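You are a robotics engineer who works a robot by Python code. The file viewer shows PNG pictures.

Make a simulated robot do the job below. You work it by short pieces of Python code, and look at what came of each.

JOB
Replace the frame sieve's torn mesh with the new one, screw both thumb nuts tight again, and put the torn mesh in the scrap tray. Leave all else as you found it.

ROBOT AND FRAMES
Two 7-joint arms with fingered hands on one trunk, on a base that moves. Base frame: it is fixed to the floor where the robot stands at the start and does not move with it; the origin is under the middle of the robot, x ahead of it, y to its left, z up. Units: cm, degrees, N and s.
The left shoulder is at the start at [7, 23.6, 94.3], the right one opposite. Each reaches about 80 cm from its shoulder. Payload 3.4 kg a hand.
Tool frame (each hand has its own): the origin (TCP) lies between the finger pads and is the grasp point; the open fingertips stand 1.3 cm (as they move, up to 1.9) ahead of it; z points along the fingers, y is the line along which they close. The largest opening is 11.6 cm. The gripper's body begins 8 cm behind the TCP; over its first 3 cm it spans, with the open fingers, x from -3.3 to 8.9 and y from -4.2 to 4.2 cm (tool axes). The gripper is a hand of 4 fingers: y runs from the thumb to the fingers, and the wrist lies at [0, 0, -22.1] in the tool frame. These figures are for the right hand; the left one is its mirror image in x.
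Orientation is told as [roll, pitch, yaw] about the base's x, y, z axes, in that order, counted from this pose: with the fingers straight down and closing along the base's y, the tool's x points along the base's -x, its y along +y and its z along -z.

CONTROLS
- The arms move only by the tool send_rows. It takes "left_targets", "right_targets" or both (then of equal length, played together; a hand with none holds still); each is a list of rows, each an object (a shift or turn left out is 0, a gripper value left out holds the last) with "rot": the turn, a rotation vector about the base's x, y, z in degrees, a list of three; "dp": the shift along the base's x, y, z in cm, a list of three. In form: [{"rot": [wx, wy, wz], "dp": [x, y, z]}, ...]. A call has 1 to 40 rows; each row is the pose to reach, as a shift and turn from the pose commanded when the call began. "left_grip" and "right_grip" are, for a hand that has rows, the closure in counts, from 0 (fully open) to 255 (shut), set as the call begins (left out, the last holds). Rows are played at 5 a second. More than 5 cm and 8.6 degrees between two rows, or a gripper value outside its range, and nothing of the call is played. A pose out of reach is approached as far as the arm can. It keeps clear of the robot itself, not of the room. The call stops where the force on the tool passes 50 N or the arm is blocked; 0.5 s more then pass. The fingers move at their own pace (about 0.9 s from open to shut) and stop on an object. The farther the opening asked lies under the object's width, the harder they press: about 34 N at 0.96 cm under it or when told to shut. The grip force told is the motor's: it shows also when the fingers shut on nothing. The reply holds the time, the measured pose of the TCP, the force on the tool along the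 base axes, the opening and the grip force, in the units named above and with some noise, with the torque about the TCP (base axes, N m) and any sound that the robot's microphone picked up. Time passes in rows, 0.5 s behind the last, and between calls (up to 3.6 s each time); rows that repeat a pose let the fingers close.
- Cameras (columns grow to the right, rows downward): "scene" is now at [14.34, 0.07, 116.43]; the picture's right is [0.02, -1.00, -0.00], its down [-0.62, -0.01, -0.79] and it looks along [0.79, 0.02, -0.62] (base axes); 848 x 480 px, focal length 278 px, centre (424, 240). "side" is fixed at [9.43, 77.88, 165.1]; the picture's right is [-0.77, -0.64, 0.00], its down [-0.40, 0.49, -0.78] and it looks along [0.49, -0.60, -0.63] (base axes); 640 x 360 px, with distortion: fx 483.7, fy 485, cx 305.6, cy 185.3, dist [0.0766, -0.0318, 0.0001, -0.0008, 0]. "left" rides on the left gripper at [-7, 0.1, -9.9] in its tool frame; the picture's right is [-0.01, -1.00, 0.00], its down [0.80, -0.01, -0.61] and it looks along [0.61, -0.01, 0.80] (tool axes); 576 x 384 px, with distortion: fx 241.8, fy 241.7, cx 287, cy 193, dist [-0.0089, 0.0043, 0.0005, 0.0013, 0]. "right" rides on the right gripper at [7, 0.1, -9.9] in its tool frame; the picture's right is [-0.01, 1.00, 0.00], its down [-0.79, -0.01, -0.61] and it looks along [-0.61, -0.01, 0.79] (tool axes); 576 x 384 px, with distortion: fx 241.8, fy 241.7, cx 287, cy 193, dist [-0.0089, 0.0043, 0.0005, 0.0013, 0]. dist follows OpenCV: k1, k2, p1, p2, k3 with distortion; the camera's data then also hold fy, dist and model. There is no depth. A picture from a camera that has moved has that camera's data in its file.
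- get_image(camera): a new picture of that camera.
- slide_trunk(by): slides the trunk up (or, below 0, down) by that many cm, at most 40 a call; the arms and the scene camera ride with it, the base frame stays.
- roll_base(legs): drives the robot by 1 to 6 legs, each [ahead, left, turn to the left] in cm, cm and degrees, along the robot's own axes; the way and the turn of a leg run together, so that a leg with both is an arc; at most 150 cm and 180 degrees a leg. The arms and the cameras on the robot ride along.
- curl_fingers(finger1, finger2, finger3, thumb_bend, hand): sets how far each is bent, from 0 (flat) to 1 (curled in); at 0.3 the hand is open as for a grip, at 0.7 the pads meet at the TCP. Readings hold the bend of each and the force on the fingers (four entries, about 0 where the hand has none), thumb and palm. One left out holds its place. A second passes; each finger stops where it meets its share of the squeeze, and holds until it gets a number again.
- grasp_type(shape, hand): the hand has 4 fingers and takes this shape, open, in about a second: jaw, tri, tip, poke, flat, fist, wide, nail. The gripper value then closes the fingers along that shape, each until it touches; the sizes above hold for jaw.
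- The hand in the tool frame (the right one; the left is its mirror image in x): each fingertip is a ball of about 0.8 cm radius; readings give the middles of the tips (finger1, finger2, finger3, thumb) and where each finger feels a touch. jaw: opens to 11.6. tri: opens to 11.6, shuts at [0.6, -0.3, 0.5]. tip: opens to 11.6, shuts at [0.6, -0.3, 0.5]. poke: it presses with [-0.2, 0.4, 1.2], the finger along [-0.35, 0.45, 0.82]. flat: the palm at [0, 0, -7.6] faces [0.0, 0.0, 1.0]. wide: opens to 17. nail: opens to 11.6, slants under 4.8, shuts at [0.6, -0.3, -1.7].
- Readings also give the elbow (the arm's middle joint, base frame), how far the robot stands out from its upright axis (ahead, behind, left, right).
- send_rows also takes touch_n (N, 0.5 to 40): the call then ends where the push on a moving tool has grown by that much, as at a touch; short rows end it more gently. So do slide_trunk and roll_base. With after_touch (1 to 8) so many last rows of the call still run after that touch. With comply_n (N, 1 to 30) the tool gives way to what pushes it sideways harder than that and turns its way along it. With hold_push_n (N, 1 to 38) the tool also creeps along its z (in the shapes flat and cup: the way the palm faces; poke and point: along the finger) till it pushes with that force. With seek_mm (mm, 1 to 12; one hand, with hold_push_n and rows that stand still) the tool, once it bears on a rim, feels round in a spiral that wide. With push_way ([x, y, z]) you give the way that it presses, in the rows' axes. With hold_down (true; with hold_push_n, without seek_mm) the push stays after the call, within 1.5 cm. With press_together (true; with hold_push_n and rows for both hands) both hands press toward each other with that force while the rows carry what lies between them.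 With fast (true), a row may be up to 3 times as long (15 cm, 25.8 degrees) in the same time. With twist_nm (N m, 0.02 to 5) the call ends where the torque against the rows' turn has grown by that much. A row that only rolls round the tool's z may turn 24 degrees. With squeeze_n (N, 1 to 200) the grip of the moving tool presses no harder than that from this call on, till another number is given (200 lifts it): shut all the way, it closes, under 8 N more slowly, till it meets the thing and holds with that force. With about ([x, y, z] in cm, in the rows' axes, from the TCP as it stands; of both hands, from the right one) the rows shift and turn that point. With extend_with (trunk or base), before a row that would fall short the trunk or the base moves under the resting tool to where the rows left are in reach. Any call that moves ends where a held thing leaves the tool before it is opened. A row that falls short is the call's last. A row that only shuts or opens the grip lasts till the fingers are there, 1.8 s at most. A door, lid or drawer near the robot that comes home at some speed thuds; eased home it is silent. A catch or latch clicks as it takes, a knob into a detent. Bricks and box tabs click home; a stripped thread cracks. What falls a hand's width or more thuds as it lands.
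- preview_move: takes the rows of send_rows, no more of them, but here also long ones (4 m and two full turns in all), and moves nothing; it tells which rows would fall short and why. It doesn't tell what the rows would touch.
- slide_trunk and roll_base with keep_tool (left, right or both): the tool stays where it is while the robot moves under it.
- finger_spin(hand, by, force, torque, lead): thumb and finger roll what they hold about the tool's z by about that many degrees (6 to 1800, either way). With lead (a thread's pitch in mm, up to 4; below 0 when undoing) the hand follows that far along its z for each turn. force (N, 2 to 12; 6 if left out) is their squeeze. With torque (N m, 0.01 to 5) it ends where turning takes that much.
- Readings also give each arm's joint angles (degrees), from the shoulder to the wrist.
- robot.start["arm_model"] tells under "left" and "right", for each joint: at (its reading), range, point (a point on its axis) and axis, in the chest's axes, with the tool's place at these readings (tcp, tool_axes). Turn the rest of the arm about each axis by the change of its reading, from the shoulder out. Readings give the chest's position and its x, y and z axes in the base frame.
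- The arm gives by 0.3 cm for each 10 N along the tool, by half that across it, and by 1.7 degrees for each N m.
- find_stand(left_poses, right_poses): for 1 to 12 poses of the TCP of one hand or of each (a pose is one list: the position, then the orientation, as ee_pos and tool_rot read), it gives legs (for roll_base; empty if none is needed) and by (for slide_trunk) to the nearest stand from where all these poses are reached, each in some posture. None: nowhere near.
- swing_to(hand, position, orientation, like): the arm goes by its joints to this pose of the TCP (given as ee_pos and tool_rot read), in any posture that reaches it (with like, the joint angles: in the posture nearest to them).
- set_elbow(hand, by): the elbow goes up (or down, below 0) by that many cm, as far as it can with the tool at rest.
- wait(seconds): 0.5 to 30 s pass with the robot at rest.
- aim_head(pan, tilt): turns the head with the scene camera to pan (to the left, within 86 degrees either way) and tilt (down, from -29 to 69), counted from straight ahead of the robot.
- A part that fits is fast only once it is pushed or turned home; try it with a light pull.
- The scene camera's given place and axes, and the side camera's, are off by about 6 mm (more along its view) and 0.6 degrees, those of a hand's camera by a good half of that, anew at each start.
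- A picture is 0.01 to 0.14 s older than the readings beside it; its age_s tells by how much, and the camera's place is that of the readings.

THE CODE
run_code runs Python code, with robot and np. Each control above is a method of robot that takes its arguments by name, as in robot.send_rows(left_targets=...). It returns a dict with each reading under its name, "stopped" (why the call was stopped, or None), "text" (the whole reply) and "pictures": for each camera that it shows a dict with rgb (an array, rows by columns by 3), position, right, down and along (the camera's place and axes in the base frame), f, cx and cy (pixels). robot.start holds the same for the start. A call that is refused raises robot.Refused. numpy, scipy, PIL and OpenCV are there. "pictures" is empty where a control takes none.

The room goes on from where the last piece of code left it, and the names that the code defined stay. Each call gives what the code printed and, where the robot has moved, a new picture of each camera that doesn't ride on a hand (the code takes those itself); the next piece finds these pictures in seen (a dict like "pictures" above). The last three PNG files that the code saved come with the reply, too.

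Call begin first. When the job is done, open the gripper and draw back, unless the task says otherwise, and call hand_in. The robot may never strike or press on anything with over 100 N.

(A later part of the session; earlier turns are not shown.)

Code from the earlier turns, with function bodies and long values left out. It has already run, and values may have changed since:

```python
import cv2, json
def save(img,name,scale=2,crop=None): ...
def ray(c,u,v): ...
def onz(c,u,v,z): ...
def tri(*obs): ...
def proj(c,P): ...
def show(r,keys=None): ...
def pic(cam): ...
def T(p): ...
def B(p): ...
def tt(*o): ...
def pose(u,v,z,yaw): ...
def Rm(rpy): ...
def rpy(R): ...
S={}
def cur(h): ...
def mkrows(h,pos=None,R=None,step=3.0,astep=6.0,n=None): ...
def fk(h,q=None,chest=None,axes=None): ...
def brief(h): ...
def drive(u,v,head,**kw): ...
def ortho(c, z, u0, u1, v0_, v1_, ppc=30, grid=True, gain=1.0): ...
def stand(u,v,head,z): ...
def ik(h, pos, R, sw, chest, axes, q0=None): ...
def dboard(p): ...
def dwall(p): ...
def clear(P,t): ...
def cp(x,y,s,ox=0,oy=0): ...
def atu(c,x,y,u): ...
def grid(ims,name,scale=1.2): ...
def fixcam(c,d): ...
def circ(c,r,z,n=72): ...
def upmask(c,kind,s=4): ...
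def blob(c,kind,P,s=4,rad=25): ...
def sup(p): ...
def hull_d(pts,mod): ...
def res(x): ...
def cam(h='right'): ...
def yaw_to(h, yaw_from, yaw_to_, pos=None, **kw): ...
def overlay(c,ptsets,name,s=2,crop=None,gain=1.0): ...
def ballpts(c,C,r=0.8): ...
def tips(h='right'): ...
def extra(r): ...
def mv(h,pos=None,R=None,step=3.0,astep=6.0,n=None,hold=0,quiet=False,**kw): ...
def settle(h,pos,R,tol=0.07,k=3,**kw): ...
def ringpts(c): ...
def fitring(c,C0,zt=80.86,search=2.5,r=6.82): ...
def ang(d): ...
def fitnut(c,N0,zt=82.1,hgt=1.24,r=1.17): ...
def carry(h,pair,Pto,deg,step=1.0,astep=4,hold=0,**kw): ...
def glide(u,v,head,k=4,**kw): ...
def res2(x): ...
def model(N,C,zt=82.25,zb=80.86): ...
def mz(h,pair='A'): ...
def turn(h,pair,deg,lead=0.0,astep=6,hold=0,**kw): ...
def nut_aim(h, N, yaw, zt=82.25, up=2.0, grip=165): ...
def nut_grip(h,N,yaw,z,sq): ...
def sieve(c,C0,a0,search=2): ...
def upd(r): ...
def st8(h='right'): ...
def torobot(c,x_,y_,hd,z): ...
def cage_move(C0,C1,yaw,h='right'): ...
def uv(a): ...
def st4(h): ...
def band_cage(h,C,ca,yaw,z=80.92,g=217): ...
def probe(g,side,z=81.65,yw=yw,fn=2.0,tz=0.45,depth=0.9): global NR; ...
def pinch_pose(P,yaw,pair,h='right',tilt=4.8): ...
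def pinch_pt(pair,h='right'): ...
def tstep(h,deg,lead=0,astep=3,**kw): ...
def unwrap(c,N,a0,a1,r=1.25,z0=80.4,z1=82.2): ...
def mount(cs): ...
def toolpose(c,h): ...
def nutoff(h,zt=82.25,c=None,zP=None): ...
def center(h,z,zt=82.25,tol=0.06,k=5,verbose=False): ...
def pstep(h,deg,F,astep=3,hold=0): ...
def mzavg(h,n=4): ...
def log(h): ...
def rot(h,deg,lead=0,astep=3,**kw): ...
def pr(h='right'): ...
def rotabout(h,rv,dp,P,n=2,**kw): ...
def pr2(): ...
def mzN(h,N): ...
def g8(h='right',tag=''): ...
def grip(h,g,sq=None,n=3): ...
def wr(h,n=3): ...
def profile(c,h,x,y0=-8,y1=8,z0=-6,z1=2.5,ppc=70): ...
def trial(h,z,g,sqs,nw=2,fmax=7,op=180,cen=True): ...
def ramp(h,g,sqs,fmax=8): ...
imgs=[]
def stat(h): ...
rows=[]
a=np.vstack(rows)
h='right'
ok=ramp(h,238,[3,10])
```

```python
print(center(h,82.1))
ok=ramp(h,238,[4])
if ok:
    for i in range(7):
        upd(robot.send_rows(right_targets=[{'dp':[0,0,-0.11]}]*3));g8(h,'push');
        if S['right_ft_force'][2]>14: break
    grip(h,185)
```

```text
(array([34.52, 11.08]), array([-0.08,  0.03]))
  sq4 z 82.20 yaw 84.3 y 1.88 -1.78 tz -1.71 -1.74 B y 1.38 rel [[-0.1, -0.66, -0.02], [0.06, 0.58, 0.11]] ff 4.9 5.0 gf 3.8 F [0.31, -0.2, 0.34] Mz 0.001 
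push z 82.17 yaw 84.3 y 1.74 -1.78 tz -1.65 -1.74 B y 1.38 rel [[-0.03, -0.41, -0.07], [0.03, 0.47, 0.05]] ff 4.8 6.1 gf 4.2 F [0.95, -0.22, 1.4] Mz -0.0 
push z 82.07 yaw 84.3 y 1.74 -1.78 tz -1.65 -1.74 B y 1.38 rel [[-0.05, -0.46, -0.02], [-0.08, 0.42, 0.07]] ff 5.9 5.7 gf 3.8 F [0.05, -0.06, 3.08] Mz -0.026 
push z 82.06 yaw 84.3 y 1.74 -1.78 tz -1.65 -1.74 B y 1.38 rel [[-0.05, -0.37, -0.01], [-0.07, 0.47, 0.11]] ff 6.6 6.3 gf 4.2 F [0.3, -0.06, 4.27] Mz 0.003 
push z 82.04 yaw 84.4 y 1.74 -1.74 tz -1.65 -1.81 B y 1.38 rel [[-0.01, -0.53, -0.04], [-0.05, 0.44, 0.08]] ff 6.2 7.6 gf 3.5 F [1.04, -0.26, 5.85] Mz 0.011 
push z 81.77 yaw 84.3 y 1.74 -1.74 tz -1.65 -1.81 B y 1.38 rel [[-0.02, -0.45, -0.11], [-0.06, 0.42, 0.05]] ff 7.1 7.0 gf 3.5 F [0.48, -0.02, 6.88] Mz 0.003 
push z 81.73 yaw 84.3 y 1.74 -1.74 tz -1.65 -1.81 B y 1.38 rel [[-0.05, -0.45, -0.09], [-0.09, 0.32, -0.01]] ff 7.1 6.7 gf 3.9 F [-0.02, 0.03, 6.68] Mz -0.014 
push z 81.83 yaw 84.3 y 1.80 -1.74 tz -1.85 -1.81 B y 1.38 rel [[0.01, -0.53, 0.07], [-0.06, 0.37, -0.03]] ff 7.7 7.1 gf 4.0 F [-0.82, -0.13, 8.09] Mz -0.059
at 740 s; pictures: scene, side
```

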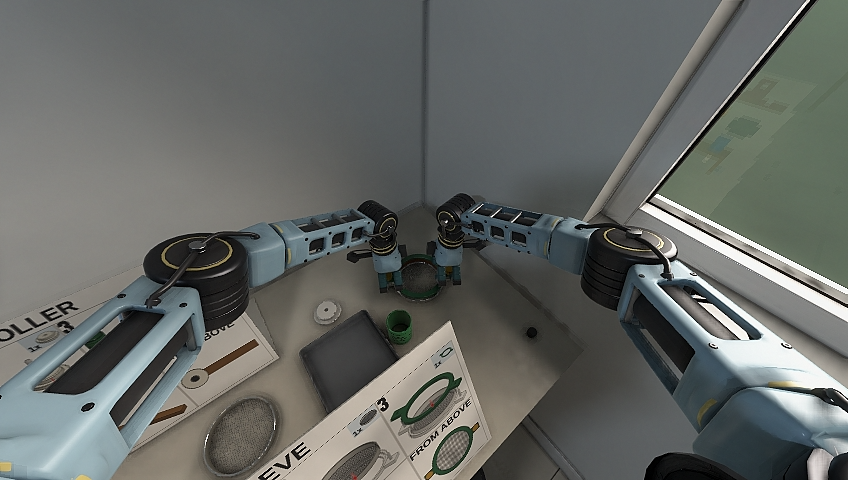

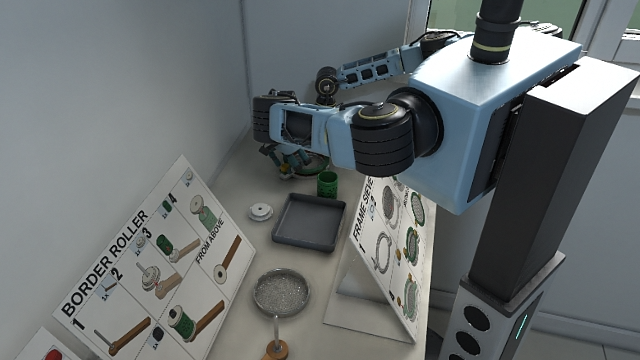

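```python
print(center('left',81.7));okL=ramp('left',236,[3,6,10])
print(center('right',81.75))
ok=okL and ramp('right',240,[3,8,14,20,26,34])
imgs=[]
if ok:
    imgs.append(cam('right'))
    for i in range(8):
        rot('right',1.5,astep=2);g8('right','turn');g8('left','      L')
        imgs.append(cam('right'))
        if not stat('right') or not stat('left'): grip('right',185);print('ABORT');break
def knurls(imgs,h,a,name='a.png',zt=82.25):
    rows=[]
    for c in imgs:
        N,_,_=nutoff(h,zt,c=c);rows.append(unwrap(c,N,a-70,a+70,r=1.22,z0=zt-1.65,z1=zt+0.05))
    im=np.vstack(rows)
    for x in np.arange(-60,61,20): cv2.line(im,(int((x+70)/140*899),0),(int((x+70)/140*899),im.shape[0]),(0,255,255),1)
    save(im,name,1.0)
if imgs: knurls(imgs,'right',239)
```

```text
(array([43.25, 25.32]), array([-0.02, -0.05]))
  sq3 z 81.63 yaw 83.8 y 2.15 -1.66 tz -1.71 -1.65 B y 1.46 rel [[0.11, -0.72, 0.02], [-0.17, 0.54, -0.11]] ff 3.3 3.8 gf 2.8 F [0.14, 0.2, 0.19] Mz -0.033 
  sq6 z 81.63 yaw 83.8 y 2.15 -1.50 tz -1.71 -1.70 B y 1.15 rel [[0.22, -0.65, 0.01], [-0.1, 0.32, 0.08]] ff 5.6 5.8 gf 6.1 F [0.24, 0.1, -0.18] Mz -0.02 
  sq10 z 81.61 yaw 83.8 y 2.03 -1.53 tz -1.67 -1.79 B y 0.80 rel [[0.13, -0.57, -0.06], [-0.01, 0.39, 0.06]] ff 10.0 10.1 gf 10.4 F [0.35, -0.17, -0.13] Mz -0.043 
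(array([34.61, 11.2 ]), array([0.06, 0.03]))
  sq3 z 81.75 yaw 84.3 y 1.93 -1.80 tz -1.67 -1.81 B y 1.50 rel [[-0.01, -0.6, 0.0], [-0.07, 0.63, 0.13]] ff 4.2 4.9 gf 3.1 F [0.48, -0.06, 0.4] Mz -0.001 
  sq8 z 81.76 yaw 84.3 y 1.82 -1.83 tz -1.75 -1.67 B y 1.12 rel [[-0.14, -0.56, 0.03], [-0.05, 0.67, -0.05]] ff 7.5 7.9 gf 7.4 F [0.29, 0.36, 0.37] Mz -0.047 
  sq14 z 81.75 yaw 84.3 y 1.82 -1.71 tz -1.75 -1.83 B y 0.66 rel [[0.01, -0.55, 0.01], [-0.22, 0.47, 0.11]] ff 14.1 14.7 gf 14.3 F [0.5, 0.21, -0.06] Mz -0.026 
  sq20 z 81.74 yaw 84.3 y 1.82 -1.71 tz -1.75 -1.83 B y 0.59 rel [[0.0, -0.56, 0.05], [-0.17, 0.54, 0.05]] ff 18.7 19.5 gf 20.4 F [0.91, -0.23, 0.09] Mz -0.047 
  sq26 z 81.73 yaw 84.1 y 1.82 -1.71 tz -1.75 -1.83 B y 0.47 rel [[-0.03, -0.5, 0.05], [-0.19, 0.53, 0.04]] ff 24.8 25.5 gf 26.4 F [0.74, -0.3, -0.12] Mz -0.111 
  sq34 z 81.72 yaw 84.1 y 1.82 -1.71 tz -1.75 -1.83 B y 0.47 rel [[-0.03, -0.53, 0.05], [-0.16, 0.55, 0.11]] ff 24.7 25.6 gf 27.4 F [0.9, 0.41, -0.24] Mz -0.069 
turn z 81.75 yaw 85.7 y 1.82 -1.71 tz -1.75 -1.83 B y 0.47 rel [[-0.09, -0.54, 0.02], [-0.12, 0.52, 0.02]] ff 25.5 26.6 gf 27.2 F [0.8, 0.1, 0.3] Mz -0.116 
      L z 81.62 yaw 83.8 y 2.03 -1.53 tz -1.67 -1.79 B y 0.80 rel [[0.13, -0.51, -0.02], [0.04, 0.39, 0.01]] ff 10.9 10.0 gf 10.7 F [-1.4, -0.8, 1.1] Mz -0.057 
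turn z 81.78 yaw 86.9 y 1.82 -1.71 tz -1.75 -1.83 B y 0.47 rel [[-0.06, -0.57, 0.1], [-0.18, 0.58, 0.0]] ff 26.0 26.9 gf 27.0 F [1.5, -0.3, -0.3] Mz -0.131 
      L z 81.61 yaw 83.8 y 2.03 -1.53 tz -1.67 -1.79 B y 0.80 rel [[0.1, -0.58, 0.06], [-0.03, 0.35, -0.09]] ff 11.1 9.9 gf 10.0 F [-0.3, -0.1, 0.2] Mz -0.056 
turn z 81.66 yaw 88.7 y 1.82 -1.71 tz -1.75 -1.83 B y 0.47 rel [[0.03, -0.57, 0.04], [-0.01, 0.4, 0.04]] ff 25.2 24.8 gf 26.2 F [1.0, 1.9, 0.0] Mz -0.04 
      L z 81.61 yaw 83.8 y 2.03 -1.53 tz -1.67 -1.79 B y 0.80 rel [[0.2, -0.5, 0.0], [0.04, 0.41, -0.05]] ff 10.7 10.3 gf 9.6 F [-0.6, -2.2, -0.1] Mz -0.047 
turn z 81.71 yaw 90.1 y 1.75 -1.71 tz -1.60 -1.83 B y 0.47 rel [[0.0, -0.4, -0.1], [0.04, 0.42, 0.03]] ff 24.7 23.9 gf 27.4 F [0.4, 4.2, 0.4] Mz -0.018 
      L z 81.70 yaw 83.8 y 2.03 -1.59 tz -1.67 -1.71 B y 0.80 rel [[0.17, -0.46, -0.03], [0.02, 0.46, -0.01]] ff 10.2 10.3 gf 9.9 F [-0.7, -1.9, 0.1] Mz -0.06 
turn z 81.65 yaw 91.5 y 1.75 -1.71 tz -1.60 -1.83 B y 0.47 rel [[0.07, -0.55, -0.21], [0.07, 0.55, 0.04]] ff 24.4 24.0 gf 27.1 F [1.5, 3.4, 0.1] Mz -0.053 
      L z 81.69 yaw 83.8 y 2.03 -1.59 tz -1.67 -1.71 B y 0.80 rel [[0.11, -0.48, 0.01], [-0.05, 0.55, 0.05]] ff 10.3 10.3 gf 9.5 F [-1.1, -3.7, 0.1] Mz -0.044 
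turn z 81.68 yaw 93.1 y 1.75 -1.71 tz -1.60 -1.83 B y 0.47 rel [[0.07, -0.56, -0.13], [0.02, 0.52, 0.05]] ff 24.4 24.1 gf 26.2 F [1.1, 3.9, 0.9] Mz -0.077 
      L z 81.70 yaw 83.8 y 2.03 -1.59 tz -1.67 -1.71 B y 0.80 rel [[0.1, -0.56, -0.06], [0.02, 0.43, -0.02]] ff 10.3 10.2 gf 10.1 F [-0.8, -3.1, 0.4] Mz -0.039 
turn z 81.66 yaw 94.5 y 1.75 -1.71 tz -1.60 -1.83 B y 0.47 rel [[0.1, -0.63, -0.24], [0.01, 0.5, 0.07]] ff 24.4 24.1 gf 26.8 F [0.4, 4.0, -0.4] Mz -0.045 
      L z 81.69 yaw 83.8 y 2.03 -1.59 tz -1.67 -1.71 B y 0.80 rel [[0.14, -0.48, -0.04], [0.07, 0.54, 0.02]] ff 10.1 10.2 gf 9.8 F [-0.6, -4.0, -0.5] Mz -0.023 
turn z 81.62 yaw 96.3 y 1.75 -1.71 tz -1.60 -1.83 B y 0.47 rel [[0.15, -0.63, -0.18], [0.03, 0.5, -0.02]] ff 24.3 24.1 gf 26.0 F [1.1, 3.1, 0.2] Mz -0.11 
      L z 81.69 yaw 83.9 y 1.96 -1.59 tz -1.83 -1.71 B y 0.80 rel [[0.09, -0.51, 0.16], [-0.05, 0.4, 0.08]] ff 10.1 9.4 gf 9.7 F [-2.5, -3.6, 0.3] Mz -0.003
at 755 s; pictures: scene, side, a.png
```

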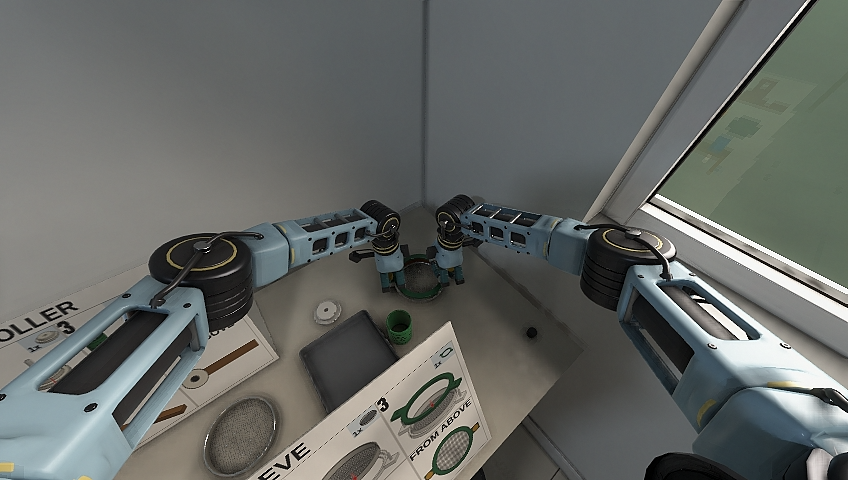

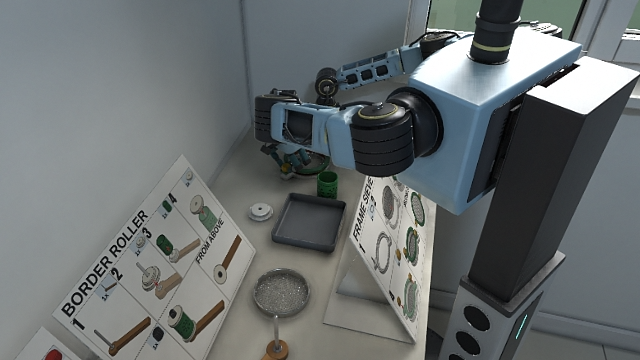

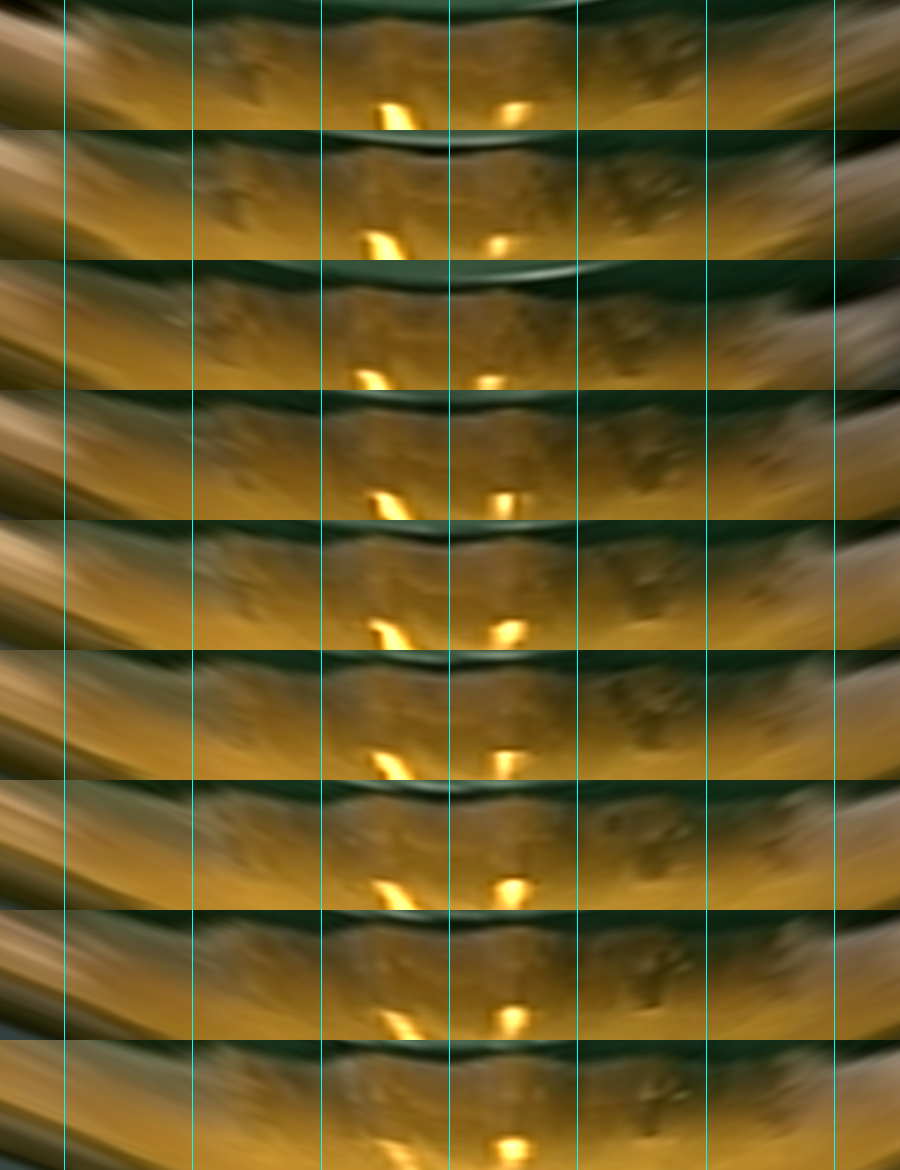

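```python
print(S['right_fingertips'],S['right_width'])
h='right';grip(h,188)
res=[]
for yw_ in [104,98,92,86,80,74,68,62]:
    rot(h,yw_-S['right_tool_rot'][2],astep=6)
    N,dt=center(h,81.9,tol=0.05)
    grip(h,238,6,n=3);ws=[S['right_width']]
    for i in range(2): upd(robot.wait(seconds=0.5));ws.append(S['right_width'])
    g8(h,'w %.3f'%np.mean(ws));print('         off',nutoff(h)[2]);res.append((yw_,np.mean(ws)))
    grip(h,188)
```

```text
[[1.9, 1.75, -1.6], [-1.89, 0.49, -2.35], [-1.93, -0.45, -2.41], [1.96, -1.71, -1.83]] 1.42
w 1.783 z 81.78 yaw 104.2 y 1.80 -1.97 tz -1.79 -1.68 B y 1.11 rel [[-0.15, -0.57, 0.12], [-0.01, 0.62, -0.12]] ff 5.6 6.1 gf 6.4 F [0.49, 0.14, 0.35] Mz 0.029 
         off [ 0.01 -0.14]
w 1.837 z 81.87 yaw 98.0 y 1.81 -1.87 tz -1.77 -1.74 B y 1.02 rel [[0.01, -0.63, 0.07], [0.07, 0.55, -0.05]] ff 5.8 5.6 gf 5.8 F [-0.13, 0.75, 0.1] Mz 0.005 
         off [ 0.07 -0.06]
w 1.867 z 81.88 yaw 92.5 y 1.92 -1.89 tz -1.73 -1.78 B y 1.09 rel [[0.17, -0.67, 0.01], [0.02, 0.56, -0.01]] ff 4.8 4.8 gf 6.6 F [-0.32, 0.45, -0.02] Mz -0.009 
         off [ 0.09 -0.05]
w 1.900 z 81.97 yaw 85.6 y 1.75 -1.95 tz -1.77 -1.81 B y 1.11 rel [[-0.07, -0.5, -0.02], [-0.13, 0.63, 0.04]] ff 4.5 4.6 gf 6.0 F [0.05, -0.02, 0.06] Mz -0.029 
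         off [-0.   -0.01]
w 1.940 z 81.96 yaw 80.1 y 1.71 -1.97 tz -1.81 -1.84 B y 1.08 rel [[-0.04, -0.6, 0.01], [-0.08, 0.53, 0.03]] ff 5.3 4.8 gf 5.8 F [-0.58, 0.87, 0.17] Mz -0.013 
         off [-0.02 -0.05]
w 1.740 z 81.87 yaw 73.9 y 1.85 -1.79 tz -1.84 -1.81 B y 1.01 rel [[-0.08, -0.59, 0.04], [-0.04, 0.61, 0.0]] ff 5.0 6.4 gf 6.1 F [1.35, 0.03, 1.47] Mz 0.037 
         off [-0.03  0.04]
w 1.877 z 82.01 yaw 68.3 y 1.77 -2.07 tz -1.74 -1.77 B y 1.14 rel [[-0.16, -0.67, -0.01], [0.06, 0.71, -0.07]] ff 5.7 5.7 gf 5.6 F [0.4, 0.11, -0.11] Mz 0.013 
         off [-0.    0.03]
w 1.897 z 81.96 yaw 61.9 y 1.87 -1.81 tz -1.80 -1.82 B y 0.99 rel [[0.04, -0.57, 0.06], [-0.03, 0.52, 0.03]] ff 5.3 5.0 gf 5.7 F [-0.04, 0.55, 0.16] Mz -0.01 
         off [0.03 0.05]
at 797 s; pictures: scene, side
```

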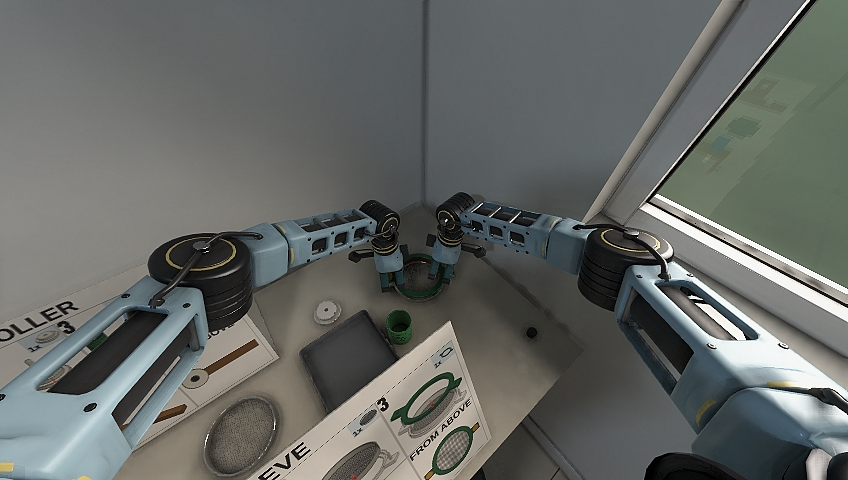

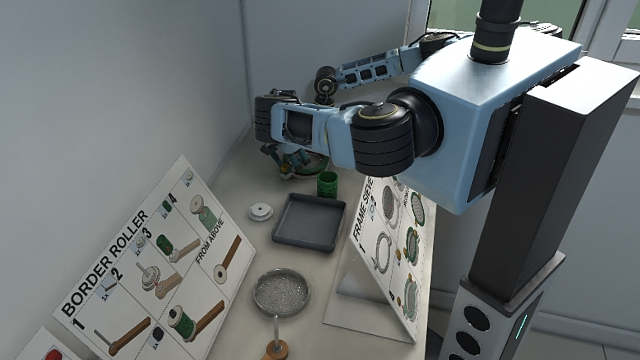

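```python
rot(h,80-S['right_tool_rot'][2],astep=6)
print(center(h,81.75,tol=0.05))
ok=ramp(h,240,[4,12,20]);imgs=[cam(h)];print(nutoff(h,c=imgs[-1])[2])
if ok:
    rot(h,8.4,astep=8.5);g8(h,'turn');g8('left','      L');imgs.append(cam(h));print(nutoff(h,c=imgs[-1])[2])
    wr(h,2);imgs.append(cam(h))
    grip(h,188);imgs.append(cam(h))
    rot(h,-8.4,astep=8.5);imgs.append(cam(h))
    knurls(imgs,h,239)
```

```text
(array([34.96, 10.91]), array([-0.03, -0.03]))
  sq4 z 81.81 yaw 79.8 y 1.74 -1.86 tz -1.69 -1.81 B y 1.28 rel [[-0.09, -0.55, -0.02], [-0.02, 0.57, -0.05]] ff 2.9 2.6 gf 3.9 F [0.15, 0.0, 0.27] Mz -0.018 
  sq12 z 81.81 yaw 79.8 y 1.74 -1.82 tz -1.81 -1.79 B y 0.69 rel [[0.09, -0.55, -0.02], [-0.06, 0.57, 0.02]] ff 11.0 11.5 gf 11.8 F [0.1, 0.23, 0.26] Mz -0.003 
  sq20 z 81.81 yaw 79.8 y 1.74 -1.82 tz -1.81 -1.79 B y 0.52 rel [[0.04, -0.57, 0.0], [0.02, 0.59, 0.03]] ff 19.3 19.4 gf 19.8 F [0.54, 0.13, -0.01] Mz -0.028 
[-0.06 -0.08]
turn z 81.70 yaw 87.8 y 1.74 -1.82 tz -1.81 -1.79 B y 0.52 rel [[0.04, -0.5, 0.01], [-0.15, 0.52, -0.02]] ff 20.4 21.7 gf 20.0 F [1.7, 0.4, 0.9] Mz -0.274 
      L z 81.58 yaw 83.9 y 2.00 -1.59 tz -1.75 -1.71 B y 0.80 rel [[0.08, -0.47, 0.04], [-0.01, 0.47, -0.08]] ff 11.2 10.0 gf 9.5 F [-1.8, 1.5, -0.1] Mz -0.06 
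[ 0.07 -0.16]
   Ftool [ 0.3 -1.7  0.1] M@pinch tool [-0.02 -0.02  0.24] | other F [-1.4  0.7 -0. ] M [ 0.   -0.04  0.01]
at 805 s; pictures: scene, side, a.png
```

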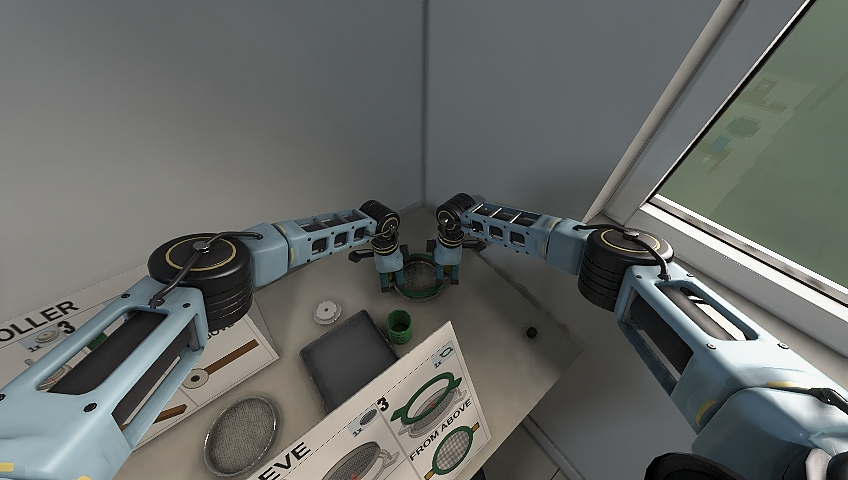

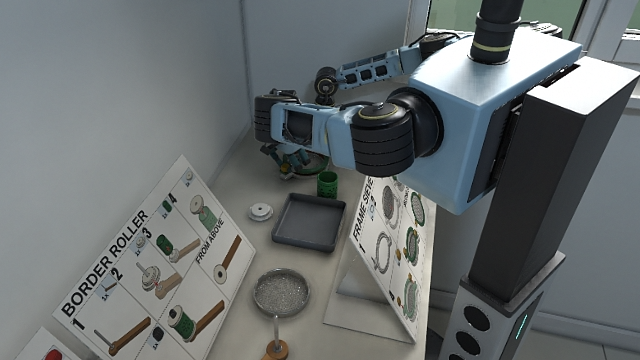

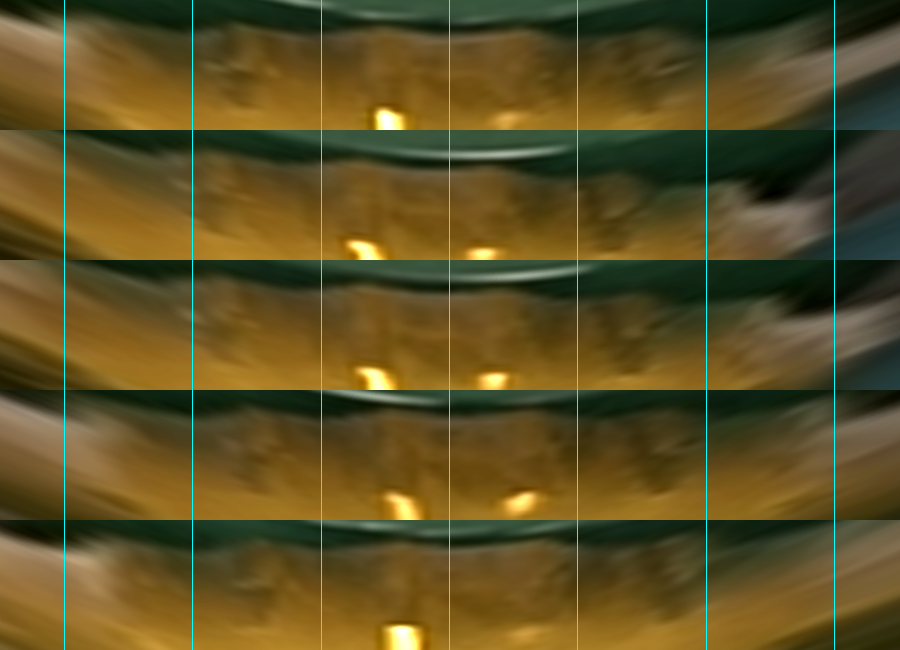

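```python
print(center(h,81.75,tol=0.05));imgs=[cam(h)]
ok=ramp(h,255,[4,12,20,27,34,200]);imgs.append(cam(h));print(nutoff(h,c=imgs[-1])[2])
if ok:
    upd(robot.wait(seconds=1));g8(h,'hold')
    for i in range(2):
        rot(h,6,astep=6);g8(h,'turn');g8('left','      L');imgs.append(cam(h));print(nutoff(h,c=imgs[-1])[2])
        if not stat(h): break
    grip(h,188);imgs.append(cam(h))
    rot(h,80-S['right_tool_rot'][2],astep=8.5);imgs.append(cam(h))
    knurls(imgs,h,239)
```

```text
(array([34.87, 10.94]), array([-0.04,  0.02]))
  sq4 z 81.69 yaw 79.7 y 1.97 -2.00 tz -1.73 -1.72 B y 0.69 rel [[-0.03, -0.61, 0.01], None] ff 0.4 0.1 gf 3.7 F [-0.21, -0.13, -0.06] Mz 0.007 
ABORT [-0.2, 0.8, -0.6]
[0.02 0.03]
at 810 s; pictures: scene, side
```

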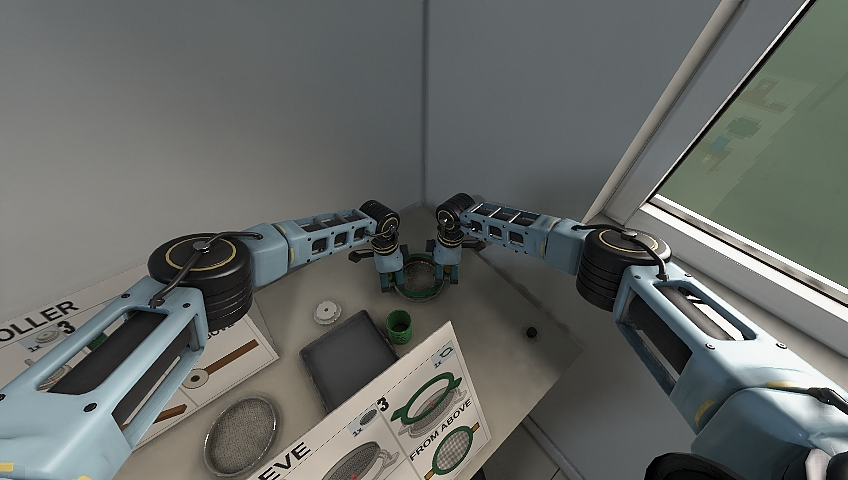

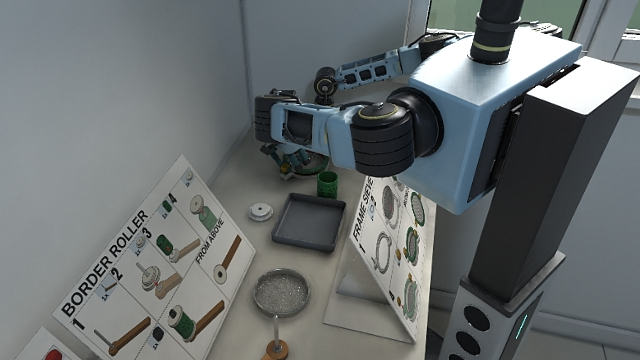

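```python
print(center(h,81.75,tol=0.05));imgs=[cam(h)]
ok=ramp(h,240,[4,12,20,27]) and ramp(h,255,[34,200]);imgs.append(cam(h));print(nutoff(h,c=imgs[-1])[2])
if ok:
    upd(robot.wait(seconds=1));g8(h,'hold')
    for i in range(2):
        rot(h,6,astep=6);g8(h,'turn');g8('left','      L');imgs.append(cam(h));print(nutoff(h,c=imgs[-1])[2])
        if not stat(h): break
    grip(h,188);imgs.append(cam(h))
    rot(h,80-S['right_tool_rot'][2],astep=8.5);imgs.append(cam(h))
    knurls(imgs,h,239)
```

```text
(array([35.01, 10.87]), array([0.03, 0.02]))
  sq4 z 81.65 yaw 79.8 y 1.90 -1.85 tz -1.70 -1.84 B y 1.45 rel [[-0.04, -0.65, 0.01], [0.03, 0.74, 0.01]] ff 4.4 5.1 gf 4.0 F [0.53, -0.18, 0.41] Mz -0.032 
  sq12 z 81.66 yaw 79.8 y 1.77 -1.71 tz -1.68 -1.68 B y 0.83 rel [[-0.19, -0.49, 0.0], [-0.03, 0.5, 0.02]] ff 12.4 13.1 gf 12.1 F [0.58, 0.19, -0.4] Mz 0.018 
  sq20 z 81.65 yaw 79.8 y 1.77 -1.71 tz -1.68 -1.68 B y 0.59 rel [[0.03, -0.5, 0.0], [-0.06, 0.51, -0.03]] ff 18.6 19.1 gf 19.7 F [0.56, -0.18, -0.21] Mz 0.002 
  sq27 z 81.64 yaw 79.8 y 1.84 -1.69 tz -1.84 -1.79 B y 0.53 rel [[0.04, -0.59, 0.07], [0.01, 0.46, -0.06]] ff 24.9 24.9 gf 27.0 F [0.12, -0.17, -0.31] Mz 0.036 
  sq34 z 81.56 yaw 79.8 y 1.69 -1.69 tz -1.81 -1.79 B y 0.48 rel [[0.09, -0.35, 0.06], [0.14, 0.52, -0.01]] ff 32.1 32.3 gf 34.1 F [-0.4, -0.08, -0.18] Mz 0.025 
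  sq200 z 81.56 yaw 79.8 y 1.69 -1.69 tz -1.81 -1.79 B y 0.48 rel [[0.04, -0.36, 0.0], [0.02, 0.53, -0.04]] ff 32.0 32.4 gf 33.5 F [0.28, -0.17, 0.08] Mz -0.027 
[0.11 0.16]
hold z 81.56 yaw 79.8 y 1.69 -1.69 tz -1.81 -1.79 B y 0.48 rel [[0.06, -0.32, 0.0], [0.1, 0.54, -0.02]] ff 32.1 32.3 gf 33.5 F [0.3, -0.01, 0.05] Mz 0.001 
turn z 81.48 yaw 85.5 y 1.69 -1.69 tz -1.81 -1.79 B y 0.48 rel [[0.05, -0.43, 0.06], [-0.05, 0.47, 0.01]] ff 33.0 34.3 gf 34.5 F [1.5, 0.7, -0.8] Mz -0.23 
      L z 81.57 yaw 83.9 y 2.00 -1.59 tz -1.75 -1.71 B y 0.80 rel [[0.12, -0.53, -0.02], [-0.03, 0.51, -0.04]] ff 11.2 10.0 gf 10.0 F [-1.1, -0.4, -0.5] Mz -0.061 
[ 0.1  -0.04]
turn z 81.56 yaw 91.4 y 1.69 -1.69 tz -1.81 -1.79 B y 0.48 rel [[0.08, -0.4, 0.05], [-0.05, 0.49, 0.0]] ff 32.9 34.1 gf 34.4 F [1.1, 0.4, -0.5] Mz -0.213 
      L z 81.57 yaw 83.9 y 2.00 -1.59 tz -1.75 -1.71 B y 0.80 rel [[0.18, -0.46, 0.0], [-0.02, 0.48, -0.05]] ff 11.2 10.1 gf 10.3 F [-1.0, -0.5, 0.1] Mz -0.039 
[ 0.11 -0.06]
at 819 s; pictures: scene, side, a.png
```

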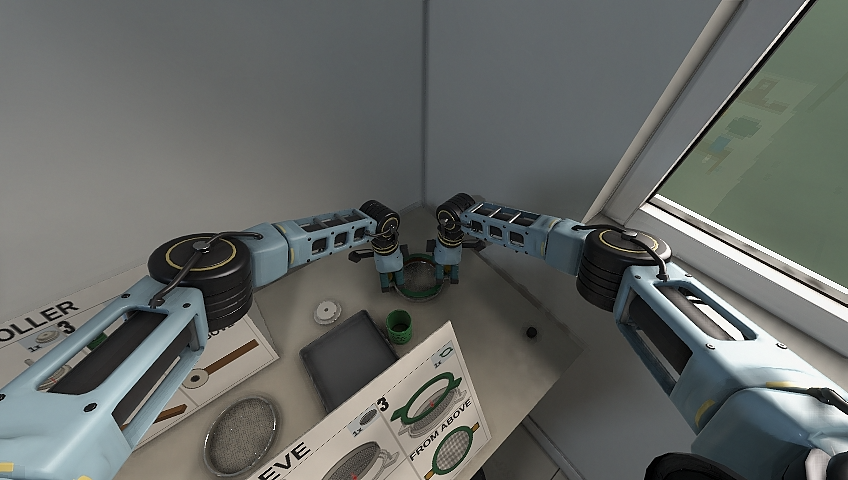

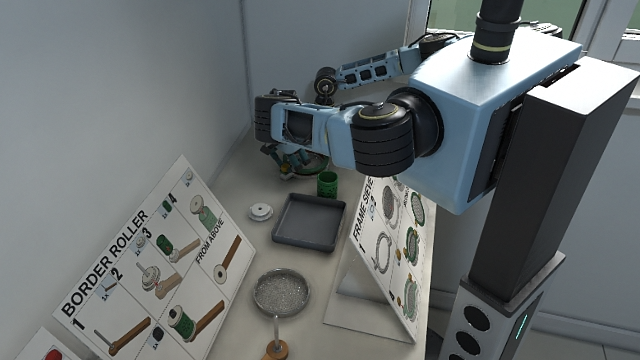

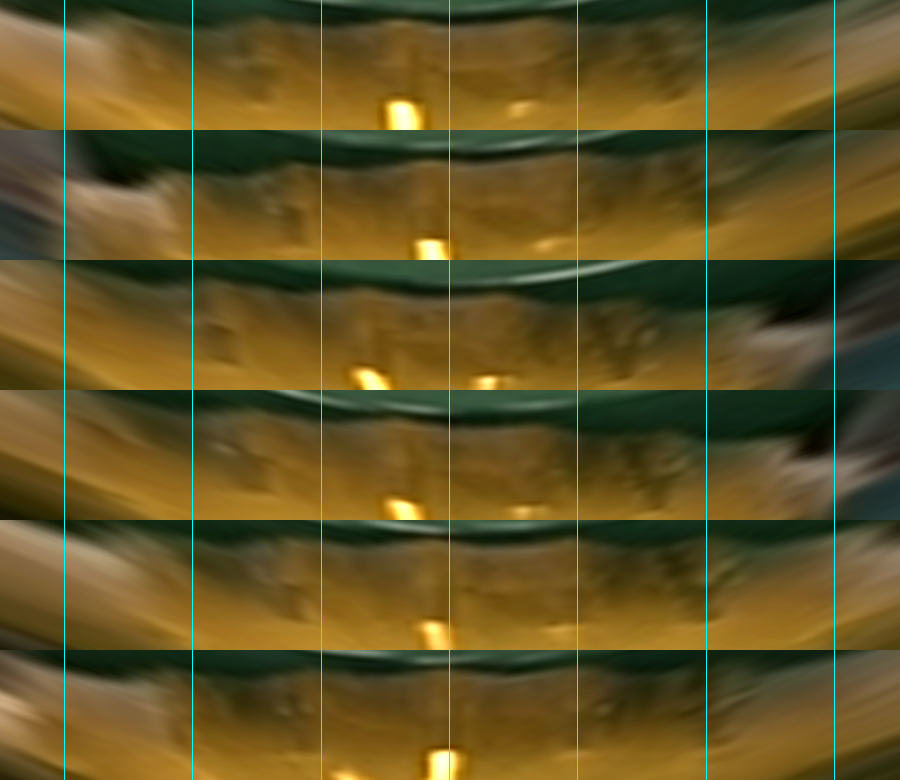

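```python
def hardgrip(h):
    return ramp(h,240,[4,14,27]) and ramp(h,255,[200])
def stroke(h,y0,y1,z,zt=82.25,gripf=hardgrip,step=8.4,lead=0,pics=False):
    rot(h,y0-S[h+'_tool_rot'][2],astep=8.4)
    print(center(h,z,zt,tol=0.05));imgs=[cam(h)]
    if not gripf(h): return False,imgs
    ok=True;n=int(np.ceil(abs(y1-y0)/step))
    for i in range(n):
        rot(h,(y1-y0)/n,lead=lead,astep=8.5);g8(h,'turn')
        if pics: imgs.append(cam(h))
        if not stat(h): print('ABORT stroke');ok=False;break
    grip(h,188);imgs.append(cam(h))
    return ok,imgs
ok,imgs=stroke(h,62,110,81.85,pics=True);g8('left','L');brief('right')
save(np.clip(np.hstack([c['rgb'][90:220,235:345] for c in imgs])*1.5,0,255).astype(np.uint8),'a.png',2.2)
```

```text
(array([34.95, 10.77]), array([-0.08, -0.03]))
  sq4 z 81.89 yaw 61.9 y 1.78 -1.98 tz -1.69 -1.69 B y 1.48 rel [[-0.03, -0.64, 0.02], [-0.03, 0.74, -0.02]] ff 3.9 4.6 gf 3.7 F [0.11, -0.1, 0.06] Mz 0.007 
  sq14 z 81.87 yaw 61.9 y 1.74 -1.89 tz -1.72 -1.78 B y 0.70 rel [[-0.05, -0.54, -0.06], [-0.04, 0.55, 0.04]] ff 14.2 14.8 gf 14.3 F [0.58, -0.03, 0.16] Mz 0.005 
  sq27 z 81.85 yaw 61.9 y 1.70 -1.89 tz -1.81 -1.78 B y 0.52 rel [[0.08, -0.56, 0.03], [-0.07, 0.55, -0.04]] ff 25.9 26.7 gf 26.7 F [1.03, -0.44, 0.24] Mz -0.068 
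  sq200 z 81.86 yaw 61.9 y 1.62 -1.70 tz -1.73 -1.83 B y 0.52 rel [[0.0, -0.38, 0.07], [-0.07, 0.39, 0.04]] ff 34.1 35.0 gf 34.2 F [0.19, -0.54, -0.33] Mz -0.118 
turn z 81.94 yaw 69.5 y 1.62 -1.70 tz -1.73 -1.83 B y 0.52 rel [[-0.05, -0.38, 0.07], [-0.1, 0.35, 0.01]] ff 34.5 35.9 gf 33.7 F [2.3, -0.7, 0.2] Mz -0.179 
turn z 81.89 yaw 77.7 y 1.62 -1.70 tz -1.73 -1.83 B y 0.52 rel [[-0.04, -0.46, 0.04], [-0.12, 0.35, 0.08]] ff 34.0 35.3 gf 34.4 F [0.3, -1.3, 0.2] Mz -0.072 
turn z 81.88 yaw 85.8 y 1.62 -1.70 tz -1.73 -1.83 B y 0.52 rel [[-0.04, -0.41, 0.05], [-0.15, 0.4, 0.06]] ff 34.3 34.9 gf 34.0 F [-0.2, -0.3, -0.1] Mz -0.006 
turn z 82.12 yaw 93.9 y 0.21 -0.77 tz -2.73 -2.15 B y 0.37 rel [None, None] ff 0.0 0.0 gf 0.1 F [2.8, -0.8, 5.3] Mz 0.004 
ABORT stroke
L z 82.05 yaw 83.9 y 1.71 -1.30 tz -1.87 -1.84 B y 0.64 rel [[0.16, -0.22, 0.5], [-0.22, 0.19, 0.59]] ff 11.1 10.7 gf 10.0 F [0.01, 1.49, 8.42] Mz -0.076 
right stop: None | T [35.79 12.75 80.46] B [83.05, -17.92, 80.46] rot [0.0, -4.8, 94.0] F [0.5, -0.4, 0.8] M [0.0, -0.04, -0.01] w 3.05 ff 0.0
   q [69.4, 16.9, -93.5, 56.8, -97.4, 69.0, 28.7] sh [-11.92  27.48 122.49] el [  6.31   9.3  112.82] wr [ 34.98  11.11 102.59] t 830.7
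at 831 s; pictures: scene, side, a.png
```

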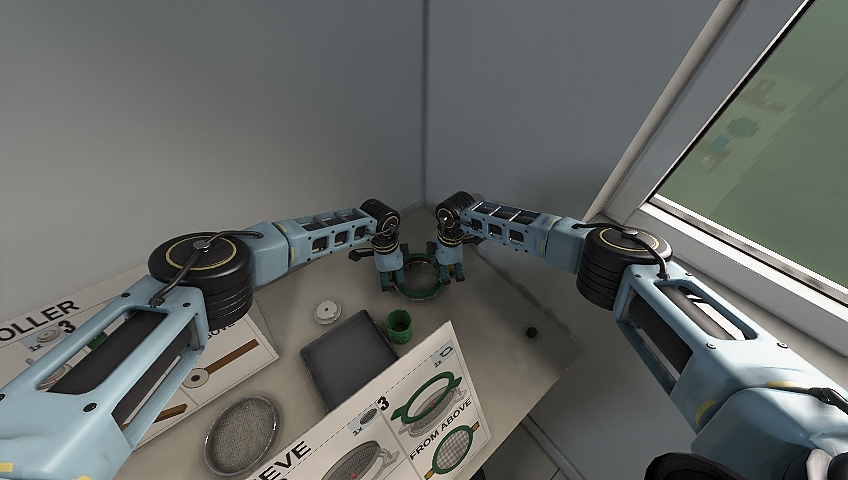

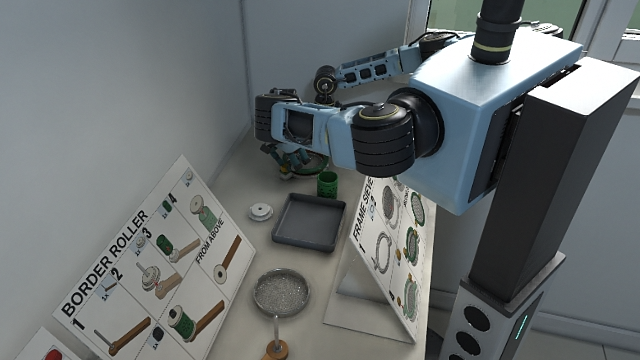

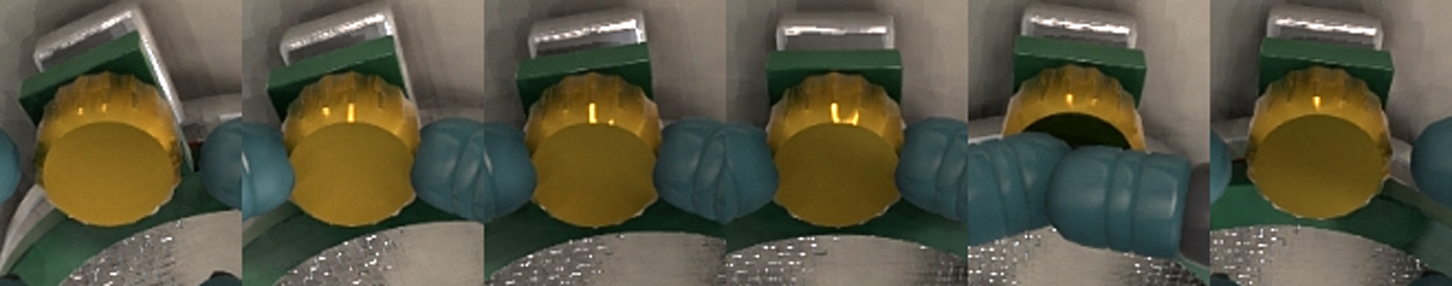

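```python
grip('left',188);g8('left','L');wr('left',1)
cR=cam('right');cL=cam('left')
print(nutoff('right',c=cR),nutoff('left',c=cL))
save(np.clip(np.hstack([cR['rgb'][60:300,170:410],cL['rgb'][60:300,170:410]])*1.5,0,255).astype(np.uint8),'a.png',3.5)
print(S['text'][-400:])
```

```text
L z 82.02 yaw 83.8 y 2.43 -2.26 tz -1.76 -1.82 B y 2.29 rel [None, None] ff 0.1 0.0 gf 0.1 F [-0.32, 0.51, 0.18] Mz -0.008 
   Ftool [ 0.1 -0.3 -0.2] M@pinch tool [ 0.03  0.02 -0.01] | other F [ 0.2 -0.2  0.2] M [ 0.01 -0.01  0.02]
(array([35.15, 10.84]), array([0.03, 0.1 ]), array([-0.1 ,  0.01])) (array([43.26, 25.4 ]), array([-0.07,  0.05]), array([-0.01,  0.08]))
[69.5, 17.0, -93.6, 57.1, -97.5, 69.0, 28.9]
right_elbow: [57.64, -33.61, 112.75]
trunk travel left (down, up): [-73.2, 20.8]
robot x, y, heading: [29.82, -0.79, -8.1]
stands out: [63.1, 26.3, 30.8, 35.6]
chest position: [30.34, -0.49, 122.45]
chest axes: [[0.9898, -0.1428, -0.0036], [0.1428, 0.9898, 0.0003], [0.0035, -0.0008, 1.0]]
head pan, tilt: [-4.9, 50.1]
stops so far: 1, the hardest at 58 N
at 833 s; pictures: scene, side, a.png
```

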